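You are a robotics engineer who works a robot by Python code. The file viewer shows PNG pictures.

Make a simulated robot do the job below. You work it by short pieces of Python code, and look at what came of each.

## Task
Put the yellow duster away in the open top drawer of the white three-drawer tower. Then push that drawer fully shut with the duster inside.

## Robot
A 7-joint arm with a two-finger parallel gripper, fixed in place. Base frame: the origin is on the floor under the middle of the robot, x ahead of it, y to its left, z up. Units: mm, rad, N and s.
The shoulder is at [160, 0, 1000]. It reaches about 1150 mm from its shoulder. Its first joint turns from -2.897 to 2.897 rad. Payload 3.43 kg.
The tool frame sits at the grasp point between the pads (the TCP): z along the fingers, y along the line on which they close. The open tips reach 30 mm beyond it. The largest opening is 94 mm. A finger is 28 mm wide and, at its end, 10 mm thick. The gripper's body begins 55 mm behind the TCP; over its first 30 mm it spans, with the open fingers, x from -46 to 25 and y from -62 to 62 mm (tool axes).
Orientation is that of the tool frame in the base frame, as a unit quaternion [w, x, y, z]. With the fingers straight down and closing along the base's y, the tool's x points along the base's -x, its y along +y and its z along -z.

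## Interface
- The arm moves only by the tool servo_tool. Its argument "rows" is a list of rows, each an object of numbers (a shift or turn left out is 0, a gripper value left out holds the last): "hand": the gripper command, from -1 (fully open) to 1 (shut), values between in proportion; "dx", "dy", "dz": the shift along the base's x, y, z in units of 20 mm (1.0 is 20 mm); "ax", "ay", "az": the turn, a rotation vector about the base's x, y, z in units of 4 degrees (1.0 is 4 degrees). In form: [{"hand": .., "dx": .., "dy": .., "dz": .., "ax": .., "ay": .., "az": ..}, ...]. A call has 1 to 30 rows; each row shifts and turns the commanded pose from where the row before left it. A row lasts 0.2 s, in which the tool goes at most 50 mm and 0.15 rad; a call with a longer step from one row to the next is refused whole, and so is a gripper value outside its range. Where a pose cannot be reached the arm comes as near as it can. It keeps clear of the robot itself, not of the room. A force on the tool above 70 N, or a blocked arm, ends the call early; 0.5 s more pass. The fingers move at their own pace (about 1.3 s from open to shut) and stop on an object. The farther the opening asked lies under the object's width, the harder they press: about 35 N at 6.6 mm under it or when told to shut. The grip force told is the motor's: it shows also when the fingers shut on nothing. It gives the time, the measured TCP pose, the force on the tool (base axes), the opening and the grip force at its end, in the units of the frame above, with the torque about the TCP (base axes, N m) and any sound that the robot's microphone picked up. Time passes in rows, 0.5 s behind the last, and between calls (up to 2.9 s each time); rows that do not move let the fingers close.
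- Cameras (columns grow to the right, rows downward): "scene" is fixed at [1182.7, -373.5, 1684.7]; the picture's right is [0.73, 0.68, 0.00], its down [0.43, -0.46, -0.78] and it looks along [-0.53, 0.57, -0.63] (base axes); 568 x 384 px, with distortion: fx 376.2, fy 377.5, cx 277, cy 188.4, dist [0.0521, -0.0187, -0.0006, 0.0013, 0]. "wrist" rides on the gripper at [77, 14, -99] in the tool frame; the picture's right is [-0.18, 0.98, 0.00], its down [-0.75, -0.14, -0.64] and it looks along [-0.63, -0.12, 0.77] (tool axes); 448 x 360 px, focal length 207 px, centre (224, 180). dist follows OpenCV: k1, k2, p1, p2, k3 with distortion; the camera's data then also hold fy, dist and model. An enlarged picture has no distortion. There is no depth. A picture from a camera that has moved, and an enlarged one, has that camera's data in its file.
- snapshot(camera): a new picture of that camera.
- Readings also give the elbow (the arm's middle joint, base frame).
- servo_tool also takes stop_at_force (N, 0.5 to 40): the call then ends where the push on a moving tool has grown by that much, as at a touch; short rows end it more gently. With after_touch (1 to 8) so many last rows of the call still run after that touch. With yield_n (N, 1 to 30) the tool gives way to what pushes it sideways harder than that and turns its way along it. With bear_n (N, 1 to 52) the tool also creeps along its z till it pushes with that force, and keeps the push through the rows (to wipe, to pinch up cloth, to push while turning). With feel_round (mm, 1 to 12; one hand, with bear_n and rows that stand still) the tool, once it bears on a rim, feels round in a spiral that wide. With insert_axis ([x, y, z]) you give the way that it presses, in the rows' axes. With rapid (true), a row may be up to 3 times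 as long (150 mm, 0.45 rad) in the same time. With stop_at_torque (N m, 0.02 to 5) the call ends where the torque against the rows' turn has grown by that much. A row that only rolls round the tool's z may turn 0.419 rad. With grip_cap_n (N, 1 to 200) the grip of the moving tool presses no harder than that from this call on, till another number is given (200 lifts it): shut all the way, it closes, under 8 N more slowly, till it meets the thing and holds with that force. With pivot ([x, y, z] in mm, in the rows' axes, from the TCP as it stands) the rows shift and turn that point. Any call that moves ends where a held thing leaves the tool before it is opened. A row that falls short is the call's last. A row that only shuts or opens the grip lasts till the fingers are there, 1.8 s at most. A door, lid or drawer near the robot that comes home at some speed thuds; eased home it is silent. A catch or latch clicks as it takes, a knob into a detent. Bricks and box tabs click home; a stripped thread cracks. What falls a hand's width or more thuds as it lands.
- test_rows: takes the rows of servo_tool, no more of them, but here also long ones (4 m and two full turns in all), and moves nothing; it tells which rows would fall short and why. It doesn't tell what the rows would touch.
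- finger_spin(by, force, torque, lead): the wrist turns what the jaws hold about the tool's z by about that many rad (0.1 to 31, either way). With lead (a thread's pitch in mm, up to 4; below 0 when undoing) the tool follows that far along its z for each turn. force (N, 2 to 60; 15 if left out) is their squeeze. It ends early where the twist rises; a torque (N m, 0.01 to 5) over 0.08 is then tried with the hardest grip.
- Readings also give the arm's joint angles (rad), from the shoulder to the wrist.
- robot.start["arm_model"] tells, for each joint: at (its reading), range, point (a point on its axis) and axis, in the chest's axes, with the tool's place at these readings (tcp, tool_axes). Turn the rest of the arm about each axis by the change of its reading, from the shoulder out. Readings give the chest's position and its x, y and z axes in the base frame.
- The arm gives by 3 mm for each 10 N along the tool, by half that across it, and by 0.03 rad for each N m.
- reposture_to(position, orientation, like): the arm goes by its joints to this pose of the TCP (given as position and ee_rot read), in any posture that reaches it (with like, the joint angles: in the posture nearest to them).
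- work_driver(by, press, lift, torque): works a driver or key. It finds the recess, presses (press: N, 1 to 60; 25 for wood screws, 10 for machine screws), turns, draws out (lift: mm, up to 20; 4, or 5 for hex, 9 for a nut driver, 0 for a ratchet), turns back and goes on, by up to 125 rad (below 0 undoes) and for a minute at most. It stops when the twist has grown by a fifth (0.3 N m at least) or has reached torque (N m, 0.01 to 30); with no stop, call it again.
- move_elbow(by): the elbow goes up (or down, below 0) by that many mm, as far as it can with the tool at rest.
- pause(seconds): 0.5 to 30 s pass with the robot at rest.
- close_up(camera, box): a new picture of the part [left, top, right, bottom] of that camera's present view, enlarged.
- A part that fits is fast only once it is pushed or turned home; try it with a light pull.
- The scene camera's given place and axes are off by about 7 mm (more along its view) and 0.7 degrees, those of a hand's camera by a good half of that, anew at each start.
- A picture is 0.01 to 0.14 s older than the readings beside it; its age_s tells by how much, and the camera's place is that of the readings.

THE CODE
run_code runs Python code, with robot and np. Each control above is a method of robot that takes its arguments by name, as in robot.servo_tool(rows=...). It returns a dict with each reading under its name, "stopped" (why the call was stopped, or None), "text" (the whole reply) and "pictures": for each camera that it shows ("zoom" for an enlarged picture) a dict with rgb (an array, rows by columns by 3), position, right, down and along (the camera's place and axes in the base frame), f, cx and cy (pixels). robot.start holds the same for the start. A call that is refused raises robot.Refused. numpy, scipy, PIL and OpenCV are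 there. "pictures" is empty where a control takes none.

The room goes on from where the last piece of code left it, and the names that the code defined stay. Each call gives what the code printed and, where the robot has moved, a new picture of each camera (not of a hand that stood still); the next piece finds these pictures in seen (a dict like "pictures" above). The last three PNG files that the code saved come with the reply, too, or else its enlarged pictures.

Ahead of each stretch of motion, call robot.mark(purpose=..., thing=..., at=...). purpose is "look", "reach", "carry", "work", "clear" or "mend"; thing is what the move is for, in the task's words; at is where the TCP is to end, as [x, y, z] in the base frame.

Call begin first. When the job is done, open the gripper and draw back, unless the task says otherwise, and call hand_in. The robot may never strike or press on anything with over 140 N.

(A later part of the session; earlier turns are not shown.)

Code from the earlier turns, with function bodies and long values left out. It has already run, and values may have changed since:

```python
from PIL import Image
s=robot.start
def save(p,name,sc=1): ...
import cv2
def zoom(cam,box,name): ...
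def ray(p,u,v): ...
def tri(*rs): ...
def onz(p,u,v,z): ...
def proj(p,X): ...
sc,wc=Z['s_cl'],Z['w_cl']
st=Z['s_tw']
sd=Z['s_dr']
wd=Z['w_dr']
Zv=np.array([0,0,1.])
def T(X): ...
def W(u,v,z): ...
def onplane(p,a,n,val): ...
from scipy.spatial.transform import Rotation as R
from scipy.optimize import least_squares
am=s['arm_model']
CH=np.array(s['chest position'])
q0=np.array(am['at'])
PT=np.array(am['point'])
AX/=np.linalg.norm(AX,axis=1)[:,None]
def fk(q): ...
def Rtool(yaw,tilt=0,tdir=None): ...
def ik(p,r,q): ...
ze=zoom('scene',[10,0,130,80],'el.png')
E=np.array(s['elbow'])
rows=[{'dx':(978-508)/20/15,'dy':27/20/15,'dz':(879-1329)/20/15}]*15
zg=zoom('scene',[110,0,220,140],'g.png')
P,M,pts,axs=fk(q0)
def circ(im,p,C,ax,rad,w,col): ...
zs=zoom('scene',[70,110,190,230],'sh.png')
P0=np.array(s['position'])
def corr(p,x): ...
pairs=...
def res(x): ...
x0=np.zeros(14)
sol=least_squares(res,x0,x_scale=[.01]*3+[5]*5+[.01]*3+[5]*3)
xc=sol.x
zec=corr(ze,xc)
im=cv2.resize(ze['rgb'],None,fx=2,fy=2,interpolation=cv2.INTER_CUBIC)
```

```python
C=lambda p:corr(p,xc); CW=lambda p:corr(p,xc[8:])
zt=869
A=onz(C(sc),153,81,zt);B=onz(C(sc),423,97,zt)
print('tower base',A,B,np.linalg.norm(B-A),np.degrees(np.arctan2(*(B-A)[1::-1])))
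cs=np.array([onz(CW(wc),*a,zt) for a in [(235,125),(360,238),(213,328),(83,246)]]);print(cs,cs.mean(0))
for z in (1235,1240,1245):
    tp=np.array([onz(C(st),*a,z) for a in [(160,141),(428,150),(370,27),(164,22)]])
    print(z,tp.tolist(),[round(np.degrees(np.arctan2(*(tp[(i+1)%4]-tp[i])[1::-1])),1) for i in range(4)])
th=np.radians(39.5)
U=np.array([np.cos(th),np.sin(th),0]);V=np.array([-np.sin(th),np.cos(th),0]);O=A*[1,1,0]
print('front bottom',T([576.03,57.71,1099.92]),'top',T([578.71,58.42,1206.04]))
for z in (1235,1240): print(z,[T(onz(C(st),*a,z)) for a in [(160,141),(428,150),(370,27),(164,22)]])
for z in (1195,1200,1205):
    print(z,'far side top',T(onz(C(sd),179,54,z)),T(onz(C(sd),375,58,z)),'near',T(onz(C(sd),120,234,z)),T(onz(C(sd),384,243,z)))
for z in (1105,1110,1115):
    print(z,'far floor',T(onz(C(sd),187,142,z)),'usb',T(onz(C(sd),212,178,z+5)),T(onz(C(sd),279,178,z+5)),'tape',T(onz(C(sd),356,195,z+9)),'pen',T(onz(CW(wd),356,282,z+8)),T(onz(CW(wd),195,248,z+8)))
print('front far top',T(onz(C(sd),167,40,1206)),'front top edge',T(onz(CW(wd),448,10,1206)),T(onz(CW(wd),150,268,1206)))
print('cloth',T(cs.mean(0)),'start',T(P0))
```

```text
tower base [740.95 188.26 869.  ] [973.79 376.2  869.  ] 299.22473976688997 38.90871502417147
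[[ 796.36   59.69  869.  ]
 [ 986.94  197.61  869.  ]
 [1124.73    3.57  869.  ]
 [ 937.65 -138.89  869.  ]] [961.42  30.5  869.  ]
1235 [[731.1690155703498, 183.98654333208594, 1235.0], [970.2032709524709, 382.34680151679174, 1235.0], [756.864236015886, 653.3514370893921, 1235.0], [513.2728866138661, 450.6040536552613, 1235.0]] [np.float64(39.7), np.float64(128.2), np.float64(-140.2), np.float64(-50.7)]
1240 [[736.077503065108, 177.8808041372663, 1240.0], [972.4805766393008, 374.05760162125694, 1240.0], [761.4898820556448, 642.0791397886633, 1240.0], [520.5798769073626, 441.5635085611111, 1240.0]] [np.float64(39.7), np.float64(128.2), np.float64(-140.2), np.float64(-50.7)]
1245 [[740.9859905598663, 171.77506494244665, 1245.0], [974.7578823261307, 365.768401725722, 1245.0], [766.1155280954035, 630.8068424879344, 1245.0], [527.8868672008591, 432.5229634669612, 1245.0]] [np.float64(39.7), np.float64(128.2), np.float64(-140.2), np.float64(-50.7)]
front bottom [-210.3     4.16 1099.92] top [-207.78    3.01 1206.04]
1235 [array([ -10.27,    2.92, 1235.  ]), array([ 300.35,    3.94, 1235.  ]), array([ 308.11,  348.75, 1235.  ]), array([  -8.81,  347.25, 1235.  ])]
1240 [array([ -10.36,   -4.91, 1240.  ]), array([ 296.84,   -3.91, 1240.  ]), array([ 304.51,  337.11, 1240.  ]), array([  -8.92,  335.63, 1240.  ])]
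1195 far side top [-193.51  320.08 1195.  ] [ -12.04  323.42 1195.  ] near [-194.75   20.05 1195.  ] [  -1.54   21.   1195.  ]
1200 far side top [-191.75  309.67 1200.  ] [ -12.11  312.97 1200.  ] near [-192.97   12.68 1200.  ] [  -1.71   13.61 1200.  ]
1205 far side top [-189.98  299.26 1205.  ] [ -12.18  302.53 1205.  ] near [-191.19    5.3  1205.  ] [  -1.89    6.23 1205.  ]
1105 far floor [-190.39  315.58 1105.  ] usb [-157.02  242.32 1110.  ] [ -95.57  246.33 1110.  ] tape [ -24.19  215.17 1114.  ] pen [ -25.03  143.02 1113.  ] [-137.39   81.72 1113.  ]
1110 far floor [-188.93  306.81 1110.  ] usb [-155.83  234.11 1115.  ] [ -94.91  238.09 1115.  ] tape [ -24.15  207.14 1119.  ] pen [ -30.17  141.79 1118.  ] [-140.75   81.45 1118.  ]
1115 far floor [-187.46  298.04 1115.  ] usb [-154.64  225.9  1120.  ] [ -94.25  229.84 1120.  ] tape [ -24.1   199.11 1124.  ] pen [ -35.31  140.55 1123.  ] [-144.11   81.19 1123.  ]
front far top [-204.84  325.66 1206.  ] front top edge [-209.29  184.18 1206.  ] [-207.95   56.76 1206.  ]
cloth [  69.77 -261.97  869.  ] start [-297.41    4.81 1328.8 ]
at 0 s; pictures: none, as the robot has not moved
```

```python
from scipy.interpolate import CubicSpline
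cur=dict(s)
def quat(d): w,x,y,z=d['ee_rot'];return R.from_quat([x,y,z,w])
def bez(Ps,n=400):
    Ps=np.array(Ps,float);t=np.linspace(0,1,n)[:,None];L=[p[None]*np.ones((n,1)) for p in Ps]
    while len(L)>1:L=[a*(1-t)+b*t for a,b in zip(L[:-1],L[1:])]
    return L[0]
def mkrows(path,r0,r1,n,hand=None,h0=None,rot=(0,1),ease=0.25):
    sl=np.r_[0,np.cumsum(np.linalg.norm(np.diff(path,axis=0),axis=1))]
    tt=(np.arange(n)+.5)/n;v=np.minimum(1,np.minimum(tt,1-tt)/ease) if ease else np.ones(n)
    f=np.r_[0,np.cumsum(v)]/v.sum()
    P=np.array([np.interp(f*sl[-1],sl,path[:,k]) for k in range(3)]).T
    rv=(r1*r0.inv()).as_rotvec();g=np.clip((f-rot[0])/(rot[1]-rot[0]),0,1)
    rows=[];poses=[]
    for i in range(n):
        d=(P[i+1]-P[i])/20;a=np.degrees(rv*(g[i+1]-g[i]))/4
        row=dict(dx=d[0],dy=d[1],dz=d[2],ax=a[0],ay=a[1],az=a[2])
        if hand is not None: row['hand']=hand
        rows.append({k:float(x) for k,x in row.items()});poses.append((P[i+1],R.from_rotvec(rv*g[i+1])*r0))
    return rows,poses
def go(rows,**kw):
    global cur
    cur=robot.servo_tool(rows=rows,**kw);print(cur['text']);print('tower frame',T(cur['position']));return cur
RA=Rtool(39.5-90)
hov=np.array([960,29,975.])
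rows,poses=mkrows(bez([P0,W(-150,-200,1329),[960,29,1250],hov]),quat(cur),RA,19,hand=-0.32,rot=(0,0.85))
q=q0
for p,r in poses[::2]:
    q=ik(p,r,q);print(T(p),fk(q)[2][3])
print(max(np.linalg.norm([r['dx'],r['dy'],r['dz']]) for r in rows)*20, robot.test_rows(rows=rows)['text'])
robot.mark(purpose='reach',thing='yellow duster',at=[960,29,899])
go(rows)
```

```text
[-294.55    0.87 1328.79] [  71.19    1.7  1492.18]
[-270.67  -29.93 1327.99] [ 108.76    1.82 1497.47]
[-218.14  -87.1  1321.57] [ 185.29   -0.83 1499.4 ]
[-149.55 -146.25 1303.01] [ 275.45   -4.61 1486.43]
[ -78.73 -194.33 1268.29] [ 360.22   -3.82 1458.03]
[ -13.63 -229.5  1213.22] [ 432.51    2.99 1419.01]
[  35.31 -250.84 1138.08] [ 485.36   12.86 1379.18]
[  61.33 -260.23 1052.58] [ 519.07   21.09 1346.98]
[  67.35 -262.11  994.49] [ 535.23   23.05 1329.3 ]
[  67.72 -262.22  975.  ] [ 540.07   23.43 1323.66]
46.27951657545854 every row is in reach
clock: 4.9
position: [959.5, 28.3, 976.5]
ee_rot: [0.0, 0.424, 0.906, 0.001]
wrist_force: [-0.6, -0.4, 0.2]
ft_torque: [0.0, 0.0, 0.01]
finger_gap: 61.8
grasp_force: 0.0
joint angles: [-0.077, 0.777, -0.073, 1.22, 0.058, 1.145, 0.876]
elbow: [540.1, 25.0, 1326.0]
joints allow a turn about the tool's z of: [2.443, -4.363]
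chest position: [160.4, 0.1, 998.4]
chest axes: [[1.0, -0.0002, -0.0008], [0.0002, 1.0, 0.0], [0.0008, 0.0, 1.0]]
tower frame [  66.89 -262.45  976.5 ]
at 5 s; pictures: scene, wrist
```

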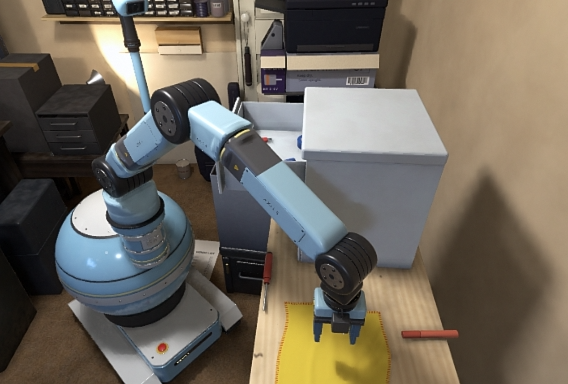

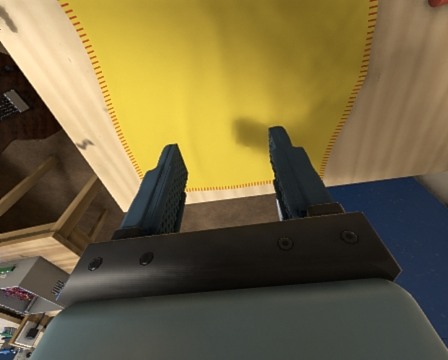

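```python
w1=seen['wrist'];save(w1,'w1.png',3)
print(proj(w1,[845.09,-84.09,869.05]),proj(w1,cs[2]),proj(w1,cs[3]))
for a in [(90,60),(130,170),(370,40),(330,160),(230,187)]:print(T(onz(w1,*a,869)))
print([T(c) for c in cs])
z1=zoom('scene',[140,70,290,200],'e1.png')
z2=zoom('scene',[290,280,400,384],'e2.png')
```

```text
[ 87.02 145.23] [323.15 184.64] [152.73 202.29]
[ -39.65 -199.71  869.  ]
[ -61.33 -318.02  869.  ]
[ 197.15 -228.03  869.  ]
[ 181.88 -347.23  869.  ]
[  56.69 -368.53  869.  ]
[array([ -39.02, -134.46,  869.  ]), array([ 195.76, -149.25,  869.  ]), array([ 178.66, -386.63,  869.  ]), array([ -56.32, -377.56,  869.  ])]
e1.png (383, 568, 3) {'position': array([1182.7, -373.5, 1684.7]), 'right': array([0.73, 0.68, 0.  ]), 'down': array([ 0.43, -0.46, -0.78]), 'along': array([-0.53,  0.57, -0.63]), 'f': 1117.9, 'cx': 467.1, 'cy': 348.5, 'age_s': 0.05}
e2.png (383, 568, 3) {'position': array([1182.7, -373.5, 1684.7]), 'right': array([0.73, 0.68, 0.  ]), 'down': array([ 0.43, -0.46, -0.78]), 'along': array([-0.53,  0.57, -0.63]), 'f': 1410.2, 'cx': 31.6, 'cy': -339.5, 'age_s': 0.05}
at 5 s; pictures: w1.png, e1.png, e2.png
```

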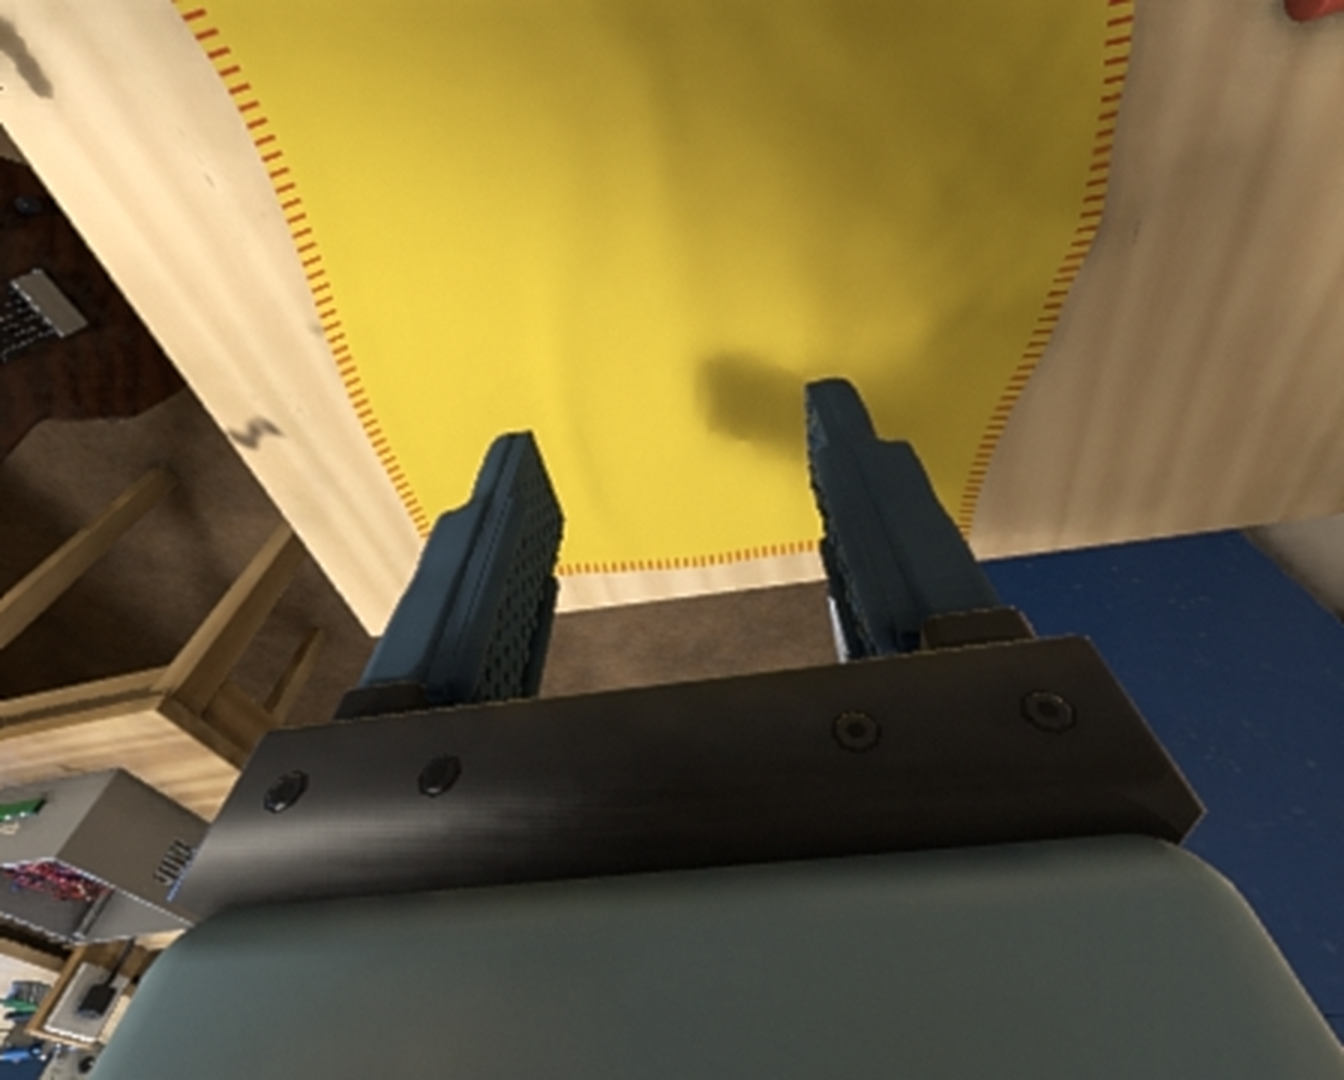

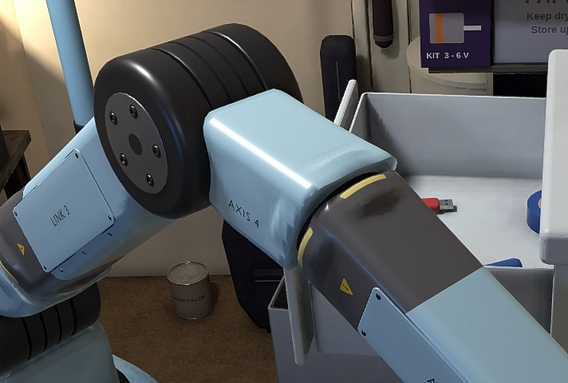

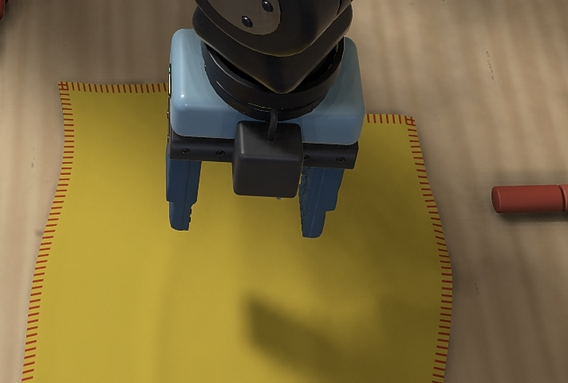

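```python
p=np.array(cur['position'])
rows,_=mkrows(bez([p,[960,29,912]]),quat(cur),quat(cur),5,ease=0.4)
go(rows)
go([{'dz':-0.2}]*6,stop_at_force=3)
```

```text
clock: 6.3
position: [960.9, 30.1, 912.2]
ee_rot: [0.0, 0.424, 0.906, 0.001]
wrist_force: [-0.6, -0.7, -0.3]
ft_torque: [0.0, -0.03, 0.02]
finger_gap: 61.8
grasp_force: 0.1
joint angles: [-0.079, 0.831, -0.072, 1.269, 0.063, 1.042, 0.874]
elbow: [560.2, 27.6, 1304.2]
joints allow a turn about the tool's z of: [2.618, -4.363]
chest position: [160.4, 0.1, 998.4]
chest axes: [[1.0, -0.0001, -0.0008], [0.0001, 1.0, -0.0001], [0.0008, 0.0001, 1.0]]
tower frame [  69.12 -261.95  912.2 ]
clock: 7.8
position: [959.8, 29.3, 899.2]
ee_rot: [0.0, 0.424, 0.906, 0.0]
wrist_force: [0.6, 0.5, 0.9]
ft_torque: [-0.01, -0.02, 0.0]
finger_gap: 61.8
grasp_force: 0.0
joint angles: [-0.077, 0.843, -0.073, 1.276, 0.065, 1.023, 0.873]
elbow: [558.1, 28.1, 1301.3]
joints allow a turn about the tool's z of: [2.618, -4.538]
chest position: [160.4, 0.1, 998.4]
chest axes: [[1.0, -0.0001, -0.0008], [0.0001, 1.0, 0.0], [0.0008, 0.0, 1.0]]
stopped in row 5: the force on the tool changed by as much as was asked; the commanded pose now lies on the row's line, as far along as the tool got
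tower frame [  67.76 -261.87  899.2 ]
at 8 s; pictures: scene, wrist
```

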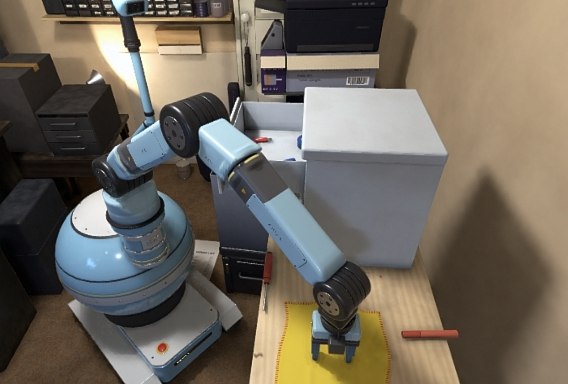

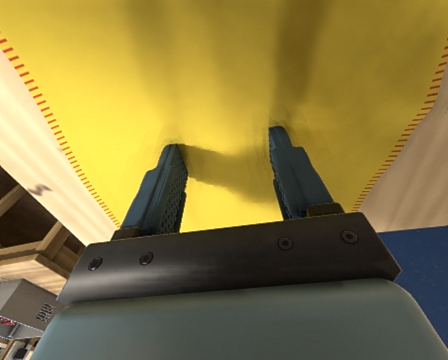

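```python
go([{'hand':-0.32}]*2+[{'hand':1}]*7,bear_n=5)
z=zoom('wrist',[130,80,330,240],'pin.png')
z2=zoom('scene',[270,280,410,384],'pin2.png')
```

```text
clock: 11.5
position: [959.7, 29.0, 899.5]
ee_rot: [0.0, 0.424, 0.905, -0.001]
wrist_force: [-0.3, -1.5, 5.1]
mean force: [0.0, -0.5, 4.77]
ft_torque: [-0.02, 0.03, 0.02]
finger_gap: 2.3
grasp_force: 34.9
joint angles: [-0.079, 0.843, -0.073, 1.276, 0.063, 1.026, 0.873]
elbow: [560.1, 28.4, 1299.2]
joints allow a turn about the tool's z of: [2.618, -4.538]
chest position: [160.2, 0.1, 998.4]
chest axes: [[1.0, 0.0, -0.0006], [0.0, 1.0, 0.0], [0.0006, 0.0, 1.0]]
tower frame [  67.49 -262.03  899.5 ]
pin.png (360, 448, 3) {'position': array([921.2,  97.2, 998.6]), 'right': array([ 0.87,  0.49, -0.  ]), 'down': array([ 0.38, -0.67,  0.64]), 'along': array([ 0.31, -0.56, -0.77]), 'f': 463.1, 'cx': 210.6, 'cy': 224.8, 'age_s': 0.034}
pin2.png (383, 568, 3) {'position': array([1182.7, -373.5, 1684.7]), 'right': array([0.73, 0.68, 0.  ]), 'down': array([ 0.43, -0.46, -0.78]), 'along': array([-0.53,  0.57, -0.63]), 'f': 1409.1, 'cx': 50.4, 'cy': -338.9, 'age_s': 0.031}
at 12 s; pictures: scene, wrist, pin.png, pin2.png
```

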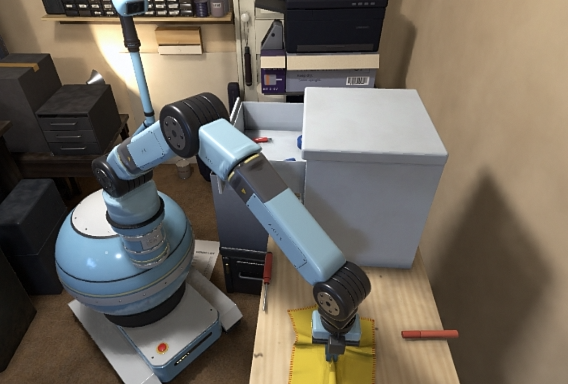

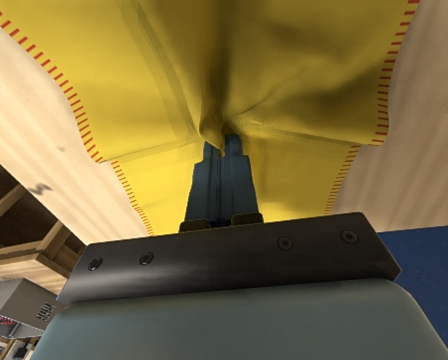

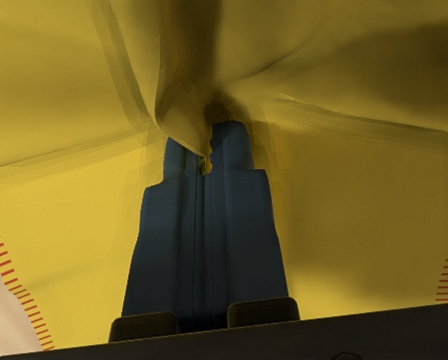

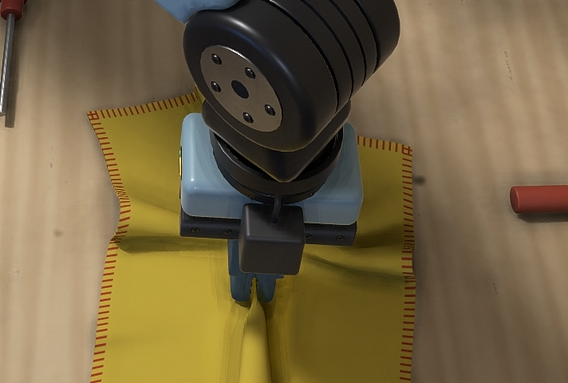

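```python
p=np.array(cur['position'])
above=W(-102,165,1440)
path=bez([p,W(67,-262,1250),W(-40,-290,1380),W(-115,-180,1500),above])
rows,poses=mkrows(path,quat(cur),RA,29,hand=1,ease=0.22)
q=np.array(cur['joint angles'])
for pp,r in poses:
    q=ik(pp,r,q);print(T(pp),q,T(fk(q)[2][3]))
print(max(np.linalg.norm([r['dx'],r['dy'],r['dz']]) for r in rows)*20, robot.test_rows(rows=rows)['text'])
```

```text
[  67.48 -262.03  902.64] [-0.08  0.84 -0.07  1.27  0.06  1.03  0.87] [-241.87   -7.99 1299.05]
[  67.42 -262.05  912.08] [-0.08  0.84 -0.07  1.27  0.06  1.04  0.87] [-244.11   -6.38 1302.7 ]
[  67.18 -262.1   927.79] [-0.08  0.82 -0.08  1.26  0.06  1.07  0.87] [-247.83   -3.77 1308.59]
[  66.56 -262.23  949.79] [-0.08  0.8  -0.08  1.24  0.06  1.1   0.87] [-253.03   -0.29 1316.41]
[  65.25 -262.48  978.06] [-0.08  0.78 -0.08  1.22  0.06  1.15  0.87] [-259.66    3.9  1325.75]
[  62.8  -262.87 1012.55] [-0.08  0.75 -0.08  1.19  0.06  1.2   0.87] [-267.6     8.53 1336.12]
[  58.71 -263.33 1052.45] [-0.07  0.72 -0.08  1.15  0.05  1.27  0.87] [-276.54   13.26 1346.84]
[  53.18 -263.64 1092.18] [-0.07  0.69 -0.08  1.11  0.05  1.34  0.87] [-285.14   17.32 1356.28]
[  46.12 -263.55 1131.67] [-0.06  0.67 -0.08  1.06  0.05  1.41  0.87] [-293.38   20.81 1364.64]
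[  37.43 -262.71 1170.82] [-0.06  0.65 -0.09  1.02  0.05  1.48  0.86] [-301.34   23.87 1372.18]
[  27.04 -260.67 1209.51] [-0.05  0.62 -0.09  0.97  0.05  1.55  0.86] [-309.15   26.82 1379.21]
[  14.91 -256.77 1247.54] [-0.04  0.6  -0.09  0.92  0.05  1.62  0.85] [-317.1    30.1  1386.19]
[   1.12 -250.13 1284.61] [-0.04  0.58 -0.09  0.87  0.05  1.69  0.85] [-325.59   34.48 1393.73]
[ -14.11 -239.65 1320.18] [-0.04  0.55 -0.09  0.84  0.05  1.75  0.85] [-335.27   41.02 1402.58]
[ -30.27 -224.07 1353.38] [-0.04  0.51 -0.09  0.82  0.05  1.81  0.85] [-346.89   51.05 1413.44]
[ -46.42 -202.4  1382.94] [-0.05  0.46 -0.09  0.83  0.04  1.85  0.86] [-361.14   65.62 1426.48]
[ -61.38 -174.55 1407.53] [-0.07  0.41 -0.09  0.87  0.04  1.87  0.88] [-378.1    84.58 1440.79]
[ -74.13 -141.61 1426.4 ] [-0.1   0.34 -0.08  0.92  0.03  1.88  0.91] [-397.08  106.27 1454.7 ]
[ -84.24 -105.19 1439.73] [-0.14  0.28 -0.08  0.98  0.02  1.89  0.95] [-417.05  128.38 1466.84]
[ -91.8   -66.76 1448.26] [-0.18  0.22 -0.06  1.04  0.01  1.88  1.01] [-437.01  149.07 1476.58]
[ -97.14  -27.28 1452.88] [-0.23  0.17 -0.04  1.1   0.01  1.88  1.07] [-456.12  167.25 1483.94]
[-100.63   12.64 1454.36] [-0.28  0.12 -0.02  1.15  0.    1.87  1.14] [-473.67  182.54 1489.23]
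[-102.6    52.69 1453.28] [-0.32  0.08  0.01  1.2  -0.    1.86  1.22] [-489.08  194.94 1492.86]
[-103.27   87.16 1450.66] [-0.36  0.06  0.04  1.24 -0.    1.84  1.29] [-500.27  203.53 1494.97]
[-103.22  115.28 1447.51] [-0.4   0.04  0.07  1.27 -0.    1.83  1.34] [-507.81  209.29 1496.16]
[-102.85  137.08 1444.5 ] [-0.42  0.03  0.09  1.29 -0.    1.83  1.39] [-512.6   213.09 1496.82]
[-102.43  152.61 1442.09] [-0.44  0.02  0.1   1.3  -0.    1.82  1.42] [-515.42  215.49 1497.17]
[-102.11  161.9  1440.53] [-0.45  0.02  0.11  1.31 -0.    1.81  1.44] [-516.86  216.81 1497.35]
[-102.  165. 1440.] [-0.45  0.02  0.12  1.31 -0.    1.81  1.45] [-517.3   217.24 1497.4 ]
40.11486168714146 every row is in reach
at 12 s; pictures: scene, wrist
```

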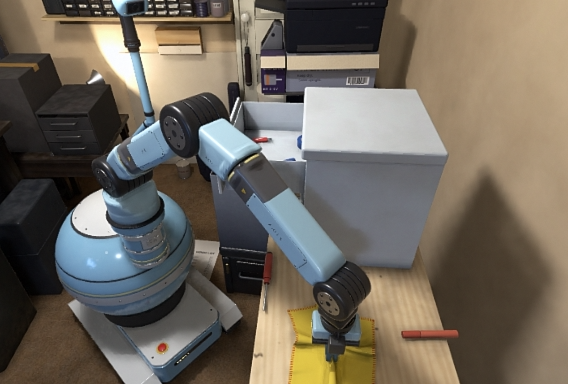

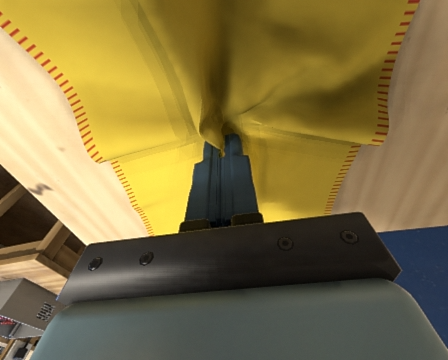

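```python
robot.mark(purpose='carry',thing='yellow duster',at=W(-102,165,1175).round().tolist())
go(rows)
z2=zoom('scene',[190,20,350,200],'c2.png')
save(seen['wrist'],'x.png') if False else None
```

```text
clock: 18.4
position: [557.3, 251.3, 1437.0]
ee_rot: [0.0, 0.428, 0.904, 0.0]
wrist_force: [0.2, -0.7, 0.5]
ft_torque: [0.0, 0.0, 0.0]
finger_gap: 2.3
grasp_force: 35.1
joint angles: [-0.452, 0.014, 0.115, 1.318, -0.002, 1.81, 1.45]
elbow: [200.3, 28.4, 1494.1]
joints allow a turn about the tool's z of: [1.396, -4.363]
chest position: [160.0, 0.1, 998.5]
chest axes: [[1.0, 0.0, -0.0004], [0.0, 1.0, 0.0], [0.0004, 0.0, 1.0]]
tower frame [-101.61  165.46 1437.  ]
c2.png (383, 568, 3) {'position': array([1182.7, -373.5, 1684.7]), 'right': array([0.73, 0.68, 0.  ]), 'down': array([ 0.43, -0.46, -0.78]), 'along': array([-0.53,  0.57, -0.63]), 'f': 810.8, 'cx': 299.1, 'cy': 357.9, 'age_s': 0.031}
at 19 s; pictures: scene, wrist, c2.png
```

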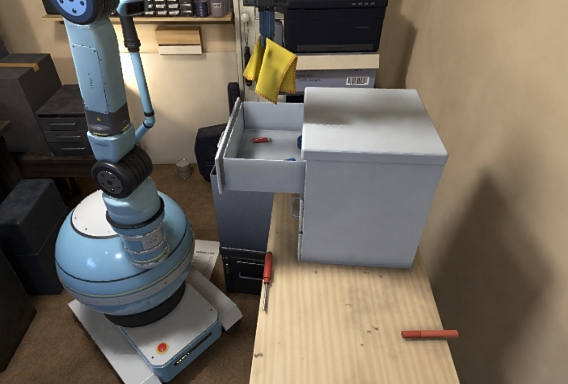

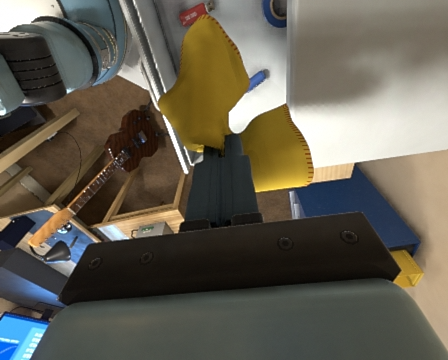

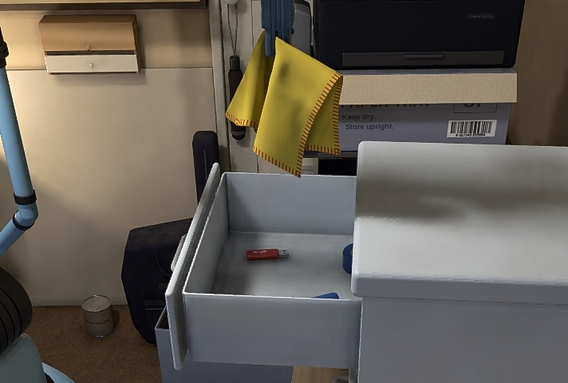

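```python
zs2=zoom('scene',[230,25,320,115],'c3.png')
zw2=zoom('wrist',[110,0,350,200],'c4.png')
save(zs2,'c3.png',2);save(zw2,'c4.png',2)
```

```text
c3.png (383, 568, 3) {'position': array([1182.7, -373.5, 1684.7]), 'right': array([0.73, 0.68, 0.  ]), 'down': array([ 0.43, -0.46, -0.78]), 'along': array([-0.53,  0.57, -0.63]), 'f': 1630.4, 'cx': 292.7, 'cy': 699.0, 'age_s': 0.046}
c4.png (360, 448, 3) {'position': array([ 518.3,  319.8, 1537. ]), 'right': array([0.88, 0.48, 0.  ]), 'down': array([ 0.37, -0.67,  0.64]), 'along': array([ 0.31, -0.56, -0.77]), 'f': 372.1, 'cx': 213.2, 'cy': 324.0, 'age_s': 0.05}
at 20 s; pictures: c3.png, c4.png
```

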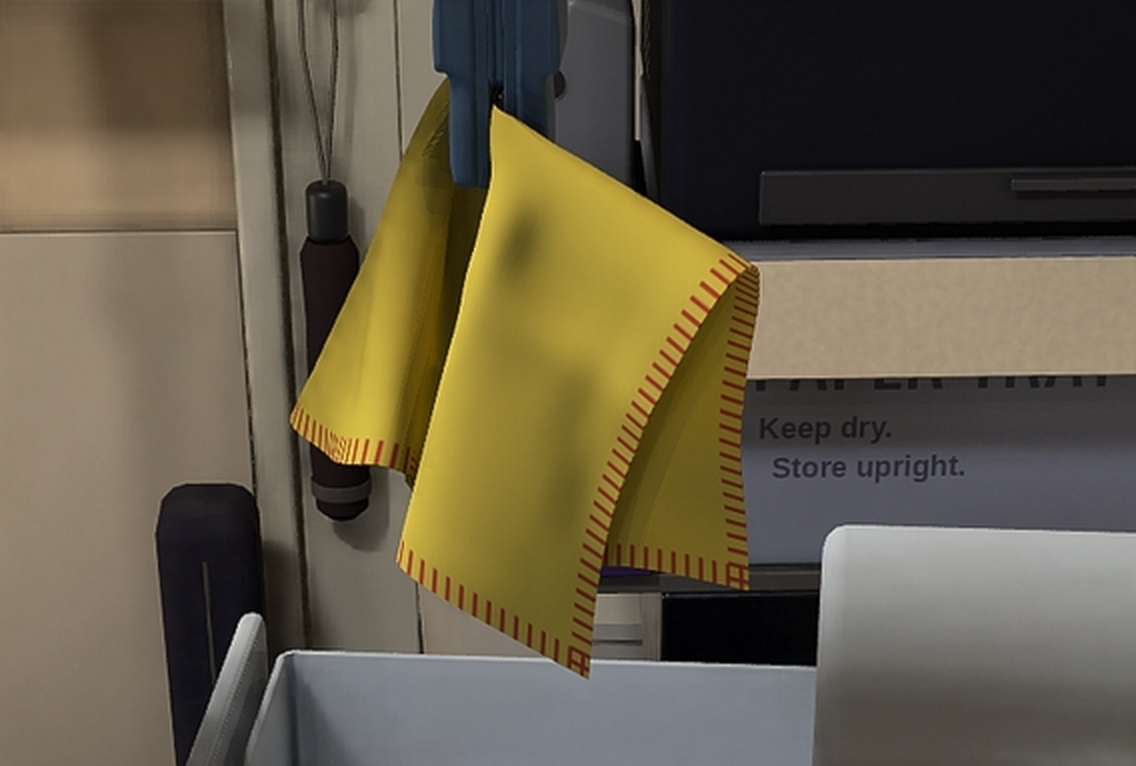

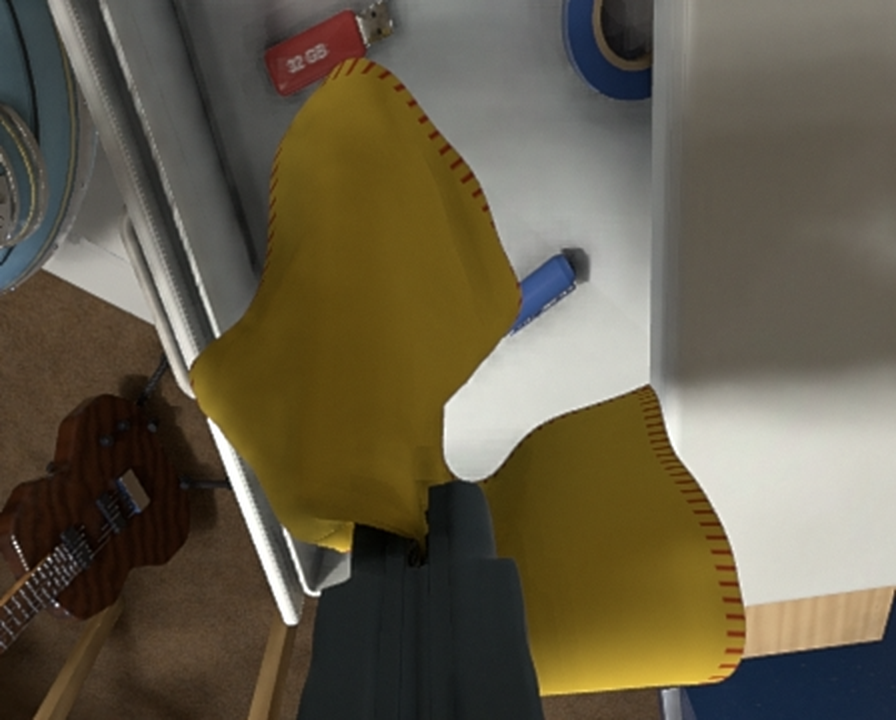

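```python
h=lambda a:(a[0]/2,a[1]/2)
for n,a,b in [('corner',(748,590),(652,385)),('fold',(757,268),(735,670)),('left',(291,420),(195,380))]:
    X,e=tri(ray(C(zs2),*h(a)),ray(CW(zw2),*h(b)));print(n,T(X),e)
for n,a,b in [('usb',(279,176),(392,15)),('usb2',(213,178),(275,75)),('pen',(348,236),(570,262)),('front near top',(97,234),(291,622)),('side near top',(121,235),(311,592))]:
    X,e=tri(ray(C(sd),*a),ray(CW(zw2),*h(b)));print(n,T(X),e)
print('top edge',[T(onz(CW(zw2),*h(a),1236)) for a in [(660,20),(660,350)]], [T(onz(CW(zw2),*h(a),1218)) for a in [(653,20),(650,350)]])
print('front',[T(onz(CW(zw2),*h(a),1206)) for a in [(58,20),(195,350)]],'inner wall',[T(onz(CW(zw2),*h(a),1200)) for a in [(95,20),(215,320)]])
tip=np.array(cur['position'])-[0,0,30]
print('tip in scene',proj(C(zs2),tip)*2)
for L in(110,130): 
  for nm,pp,a in [('far lobe',CW(zw2),(355,60)),('right far',CW(zw2),(520,300)),('near corner',C(zs2),(588,678)),('near left',C(zs2),(398,562))]:
    o,d=ray(pp,*h(a));top=tip+[0,0,20];LL=L+45 if nm=='near corner' else L
    b=d@(o-top);c=(o-top)@(o-top)-LL**2;D=b*b-c
    if D>0:print(L,nm,T(o+d*(-b-np.sqrt(D))),T(o+d*(-b+np.sqrt(D))))
```

```text
corner [ -33.25  143.39 1303.01] [0.9, 0.9]
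fold [ -34.6   111.03 1403.31] [2.6, 2.6]
left [-164.33  181.26 1333.77] [0.4, 0.4]
usb [ -98.96  249.   1110.49] [3.2, 3.2]
usb2 [-157.05  238.44 1112.6 ] [1.5, 1.5]
pen [ -31.2   138.27 1120.97] [2.0, 2.0]
front near top [-209.24    3.44 1206.17] [1.9, 1.9]
side near top [-194.89   15.66 1197.72] [2.0, 2.0]
top edge [array([ -16.8 ,  230.57, 1236.  ]), array([ -15.51,  128.56, 1236.  ])] [array([ -14.76,  230.25, 1218.  ]), array([ -15.27,  122.51, 1218.  ])]
front [array([-211.22,  267.34, 1206.  ]), array([-207.28,  154.86, 1206.  ])] inner wall [array([-200.83,  265.4 , 1200.  ]), array([-196.1 ,  163.64, 1200.  ])]
tip in scene [500.57 179.46]
110 far lobe [ -91.39  242.6  1504.75] [-103.62  240.27 1346.38]
110 right far [ -86.96  235.36 1510.66] [ -73.99  181.76 1321.78]
110 near corner [ -71.61   63.75 1313.94] [ -76.97  142.45 1275.71]
130 far lobe [ -89.39  242.98 1530.64] [-105.62  239.89 1320.49]
130 right far [ -88.41  241.34 1531.73] [ -72.55  175.79 1300.71]
130 near corner [ -68.65   20.23 1335.09] [ -79.93  185.98 1254.56]
130 near left [-120.38   68.97 1341.92] [-132.39  161.11 1300.77]
at 20 s; pictures: none, as the robot has not moved
```

```python
p=np.array(cur['position'])
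tgt=W(-106,168,1174)
rows,poses=mkrows(bez([p,W(-107,168,1390),W(-107,168,1300),tgt]),quat(cur),RA,16,hand=1,ease=0.35)
go(rows)
zs3=zoom('scene',[205,70,335,200],'d1.png');save(zs3,'d1.png',2)
save(robot.snapshot(camera='wrist')['pictures']['wrist'],'d2.png',2)
```

```text
clock: 23.7
position: [552.0, 252.1, 1173.8]
ee_rot: [0.0, 0.428, 0.904, 0.0]
wrist_force: [0.7, 0.1, -0.3]
ft_torque: [-0.04, 0.01, 0.01]
finger_gap: 2.3
grasp_force: 35.2
joint angles: [-0.438, -0.012, 0.131, 1.948, 0.002, 1.204, 1.454]
elbow: [189.6, 18.7, 1501.1]
joints allow a turn about the tool's z of: [1.396, -4.363]
chest position: [160.1, 0.2, 998.4]
chest axes: [[1.0, 0.0, -0.0006], [0.0, 1.0, -0.0001], [0.0006, 0.0001, 1.0]]
tower frame [-105.19  169.45 1173.8 ]
d1.png (383, 568, 3) {'position': array([1182.7, -373.5, 1684.7]), 'right': array([0.73, 0.68, 0.  ]), 'down': array([ 0.43, -0.46, -0.78]), 'along': array([-0.53,  0.57, -0.63]), 'f': 1117.9, 'cx': 304.7, 'cy': 348.5, 'age_s': 0.033}
at 24 s; pictures: scene, wrist, d1.png, d2.png
```

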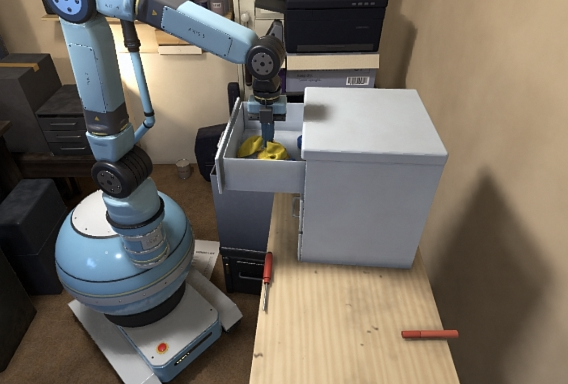

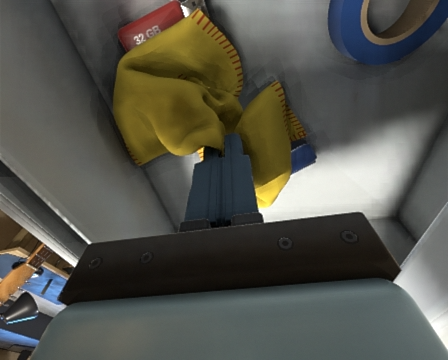

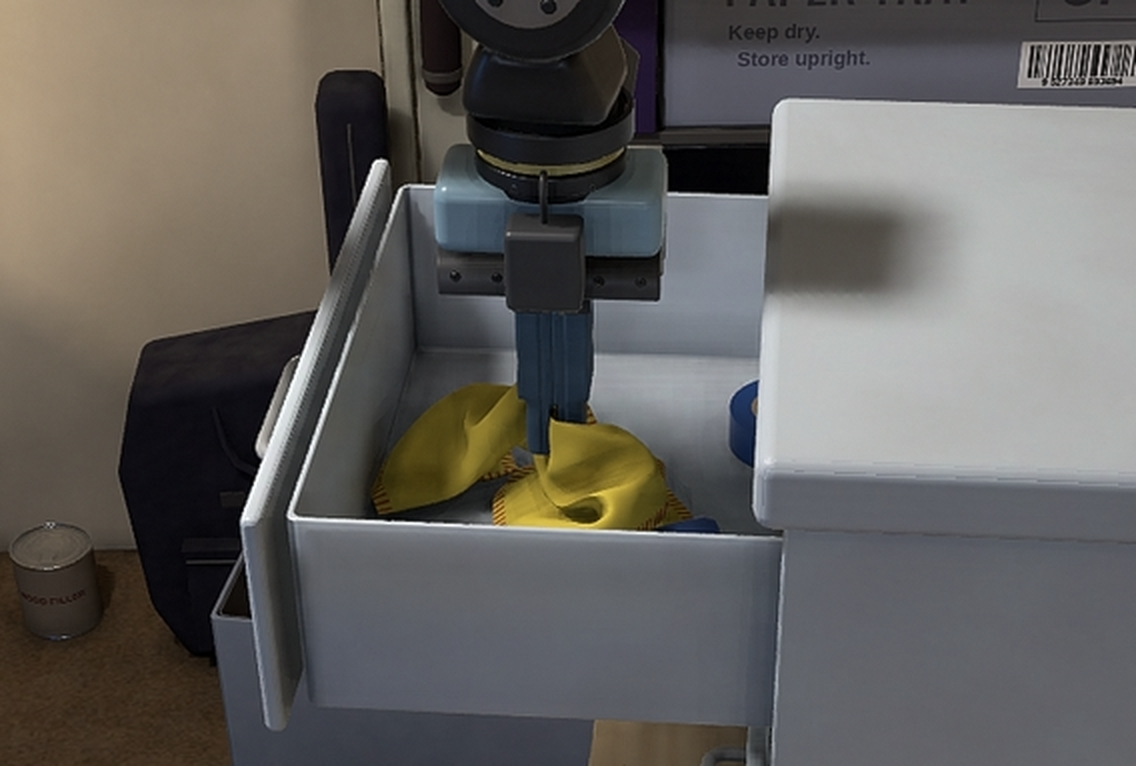

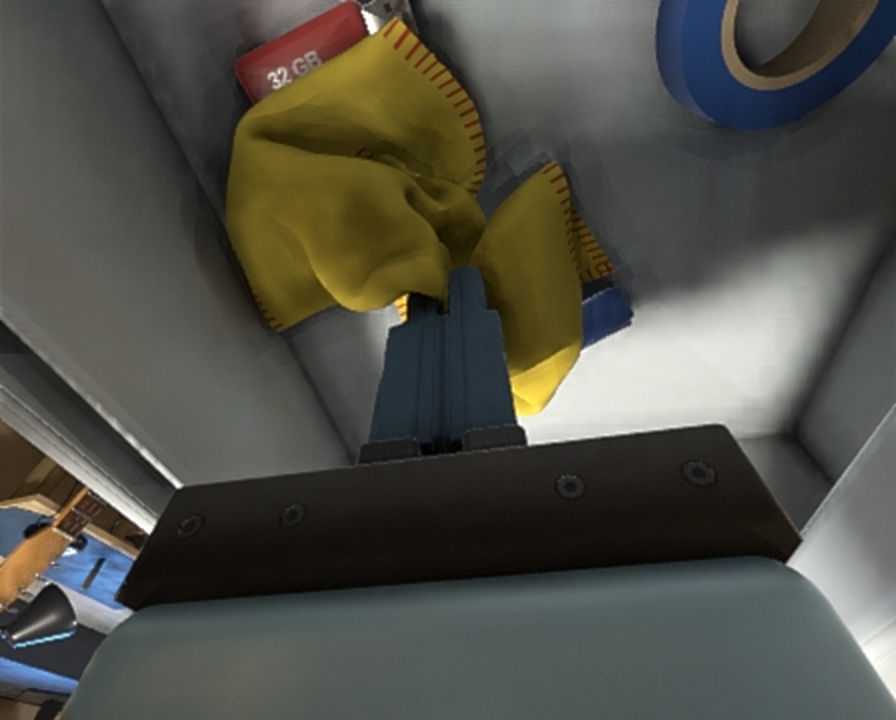

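```python
p=np.array(cur['position'])
up=W(-125,168,1272)
robot.mark(purpose='clear',thing='yellow duster',at=up.round().tolist())
rows,poses=mkrows(bez([p,W(-105,169,1245),up]),quat(cur),RA,6,hand=0.0,ease=0.4)
go([{'hand':0.0}]+rows)
zs3=zoom('scene',[205,70,335,200],'d1.png');save(zs3,'d1.png',2)
save(robot.snapshot(camera='wrist')['pictures']['wrist'],'d2.png',2)
```

```text
clock: 26.2
position: [539.2, 236.2, 1274.2]
ee_rot: [0.0, 0.428, 0.904, 0.0]
wrist_force: [0.6, 0.4, -0.3]
ft_torque: [0.0, -0.02, -0.03]
finger_gap: 46.5
grasp_force: 0.1
joint angles: [-0.424, -0.082, 0.126, 1.792, 0.01, 1.428, 1.431]
elbow: [159.7, 6.9, 1498.9]
joints allow a turn about the tool's z of: [1.571, -4.363]
chest position: [160.0, 0.1, 998.5]
chest axes: [[1.0, 0.0, -0.0004], [0.0, 1.0, 0.0], [0.0004, 0.0, 1.0]]
tower frame [-125.18  165.32 1274.2 ]
d1.png (383, 568, 3) {'position': array([1182.7, -373.5, 1684.7]), 'right': array([0.73, 0.68, 0.  ]), 'down': array([ 0.43, -0.46, -0.78]), 'along': array([-0.53,  0.57, -0.63]), 'f': 1117.9, 'cx': 304.7, 'cy': 348.5, 'age_s': 0.042}
at 26 s; pictures: scene, wrist, d1.png, d2.png
```

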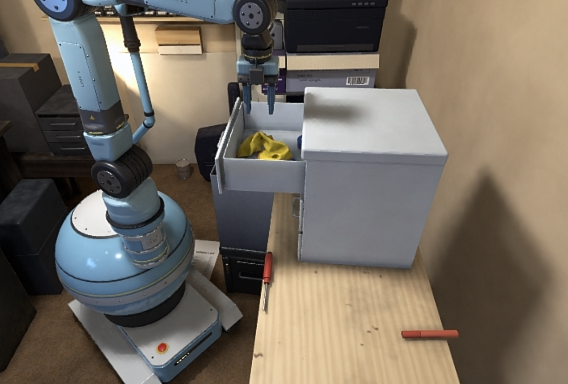

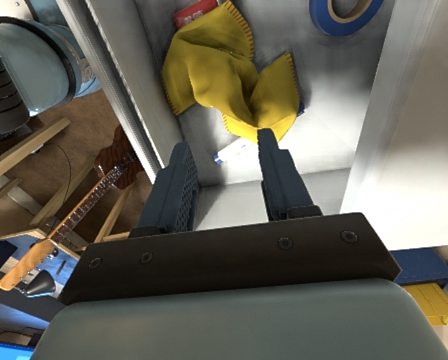

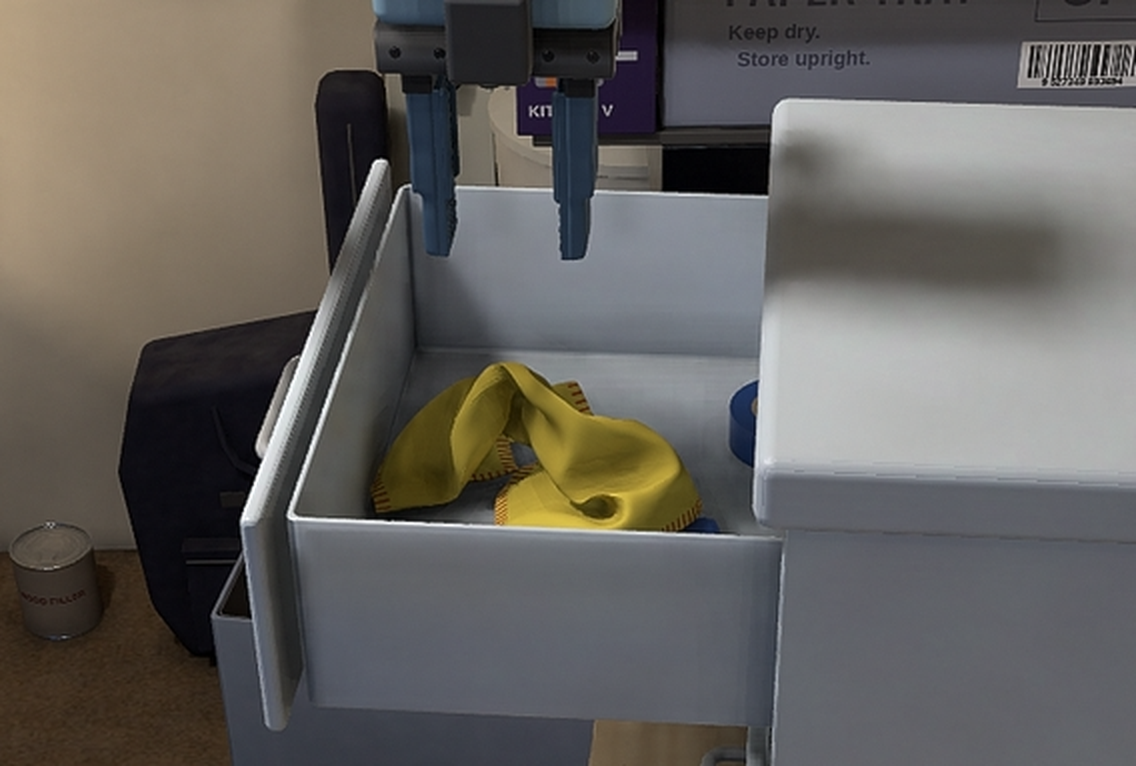

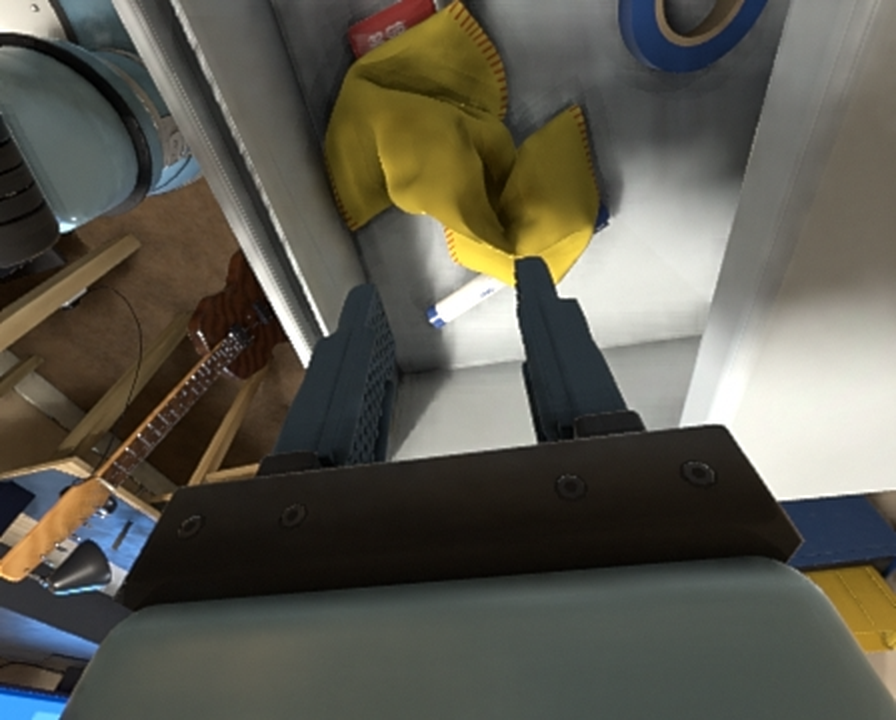

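```python
w2=seen['wrist']
for a,b in [((503,365),(410,175)),((503,365),(400,200)),((625,422),(560,250)),((575,383),(457,3))]:
    X,e=tri(ray(C(zs3),*h(a)),ray(CW(w2),*h(b)));print(T(X),e)
print('peak if at v=168',onplane(C(zs3),h((503,365)),V,168))
RP=Rtool(39.5-90,36,U);print(RP.as_matrix()[:,2],RP.as_matrix()[:,2]@U)
def tiprows(path,r0,r1,n,**kw):
    rows,poses=mkrows(path,r0,r1,n,**kw)
    prev=path[0]-30*r0.as_matrix()[:,2];out=[]
    for row,(pp,r) in zip(rows,poses):
        t=pp-30*r.as_matrix()[:,2];d=(t-prev)/20;prev=t
        row.update(dx=float(d[0]),dy=float(d[1]),dz=float(d[2]));out.append((t,r))
    return rows,out
r0=quat(cur);tip=np.array(cur['position'])+30*r0.as_matrix()[:,2]
pre=W(-232,165,1181)
rows,poses=tiprows(bez([tip,W(-200,165,1262),W(-258,165,1255),W(-250,165,1195),pre]),r0,RP,11,hand=1,ease=0.3)
q=np.array(cur['joint angles'])
for pp,r in poses:
    q=ik(pp,r,q);print(T(pp+30*r.as_matrix()[:,2]),q,fk(q)[2][3])
print(robot.test_rows(rows=rows+[dict(dx=U[0]*2,dy=U[1]*2)]*6)['text'])
```

```text
[-134.86  190.05 1170.64] [4.6, 4.6]
[-137.56  181.85 1176.2 ] [8.4, 8.4]
[ -71.27  139.73 1172.33] [0.5, 0.5]
[-104.31  245.99 1128.81] [2.3, 2.3]
peak if at v=168 [-127.6   168.   1182.82]
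[ 0.45  0.37 -0.81] 0.5877852522924732
[-128.47  165.3  1244.97] [-0.42 -0.09  0.12  1.8   0.01  1.42  1.42] [ 154.57    3.58 1500.02]
[-138.39  165.27 1247.08] [-0.42 -0.13  0.12  1.84  0.02  1.39  1.41] [ 137.71   -4.2  1499.56]
[-155.04  165.21 1249.89] [-0.41 -0.19  0.1   1.89  0.04  1.33  1.39] [ 109.55  -16.99 1497.25]
[-177.25  165.14 1251.75] [-0.41 -0.27  0.08  1.96  0.06  1.27  1.36] [  72.54  -33.69 1491.26]
[-199.49  165.08 1250.47] [-0.41 -0.36  0.06  2.03  0.09  1.2   1.33] [  36.22  -50.42 1481.96]
[-220.73  165.04 1244.  ] [-0.41 -0.44  0.04  2.12  0.11  1.12  1.3 ] [   1.75  -67.14 1469.7 ]
[-237.32  165.01 1229.5 ] [-0.42 -0.51  0.01  2.21  0.13  1.02  1.27] [ -27.32  -82.73 1456.35]
[-243.22  165.   1208.31] [-0.43 -0.55 -0.01  2.3   0.16  0.9   1.24] [ -44.86  -94.89 1446.36]
[-239.79  165.   1191.88] [-0.45 -0.57 -0.03  2.36  0.18  0.8   1.21] [ -49.11 -101.41 1442.94]
[-234.46  165.   1183.31] [-0.46 -0.57 -0.03  2.39  0.2   0.73  1.2 ] [ -47.73 -104.22 1442.94]
[-232.  165. 1181.] [-0.46 -0.57 -0.04  2.4   0.21  0.71  1.19] [ -46.52 -104.9  1443.34]
every row is in reach
at 26 s; pictures: scene, wrist
```

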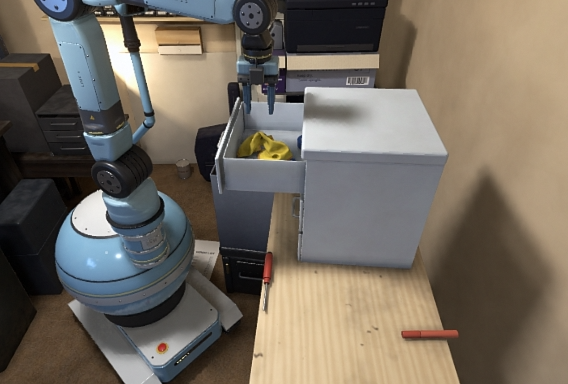

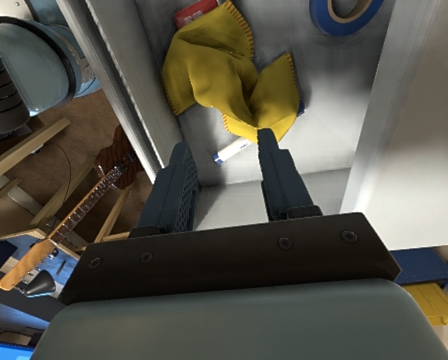

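```python
robot.mark(purpose='reach',thing='top drawer',at=poses[-1][0].round().tolist())
go(rows)
tipnow=lambda:T(np.array(cur['position'])+30*quat(cur).as_matrix()[:,2])
print('tip',tipnow())
zs4=zoom('scene',[165,70,315,210],'d1.png');save(zs4,'d1.png',2)
save(robot.snapshot(camera='wrist')['pictures']['wrist'],'d2.png',2)
```

```text
clock: 28.7
position: [441.8, 157.1, 1204.1]
ee_rot: [0.131, 0.404, 0.862, 0.277]
wrist_force: [-0.2, -0.4, -0.1]
ft_torque: [0.0, 0.02, 0.05]
finger_gap: 0.0
grasp_force: 27.0
joint angles: [-0.473, -0.569, -0.037, 2.396, 0.197, 0.716, 1.203]
elbow: [-45.8, -108.7, 1441.0]
joints allow a turn about the tool's z of: [2.443, -5.76]
chest position: [159.9, 0.2, 998.5]
chest axes: [[1.0, 0.0, -0.0004], [0.0, 1.0, -0.0001], [0.0004, 0.0001, 1.0]]
tower frame [-250.65  166.24 1204.1 ]
tip [-233.15  166.26 1179.73]
d1.png (383, 568, 3) {'position': array([1182.7, -373.5, 1684.7]), 'right': array([0.73, 0.68, 0.  ]), 'down': array([ 0.43, -0.46, -0.78]), 'along': array([-0.53,  0.57, -0.63]), 'f': 1037.3, 'cx': 385.5, 'cy': 323.4, 'age_s': 0.018}
at 29 s; pictures: scene, wrist, d1.png, d2.png
```

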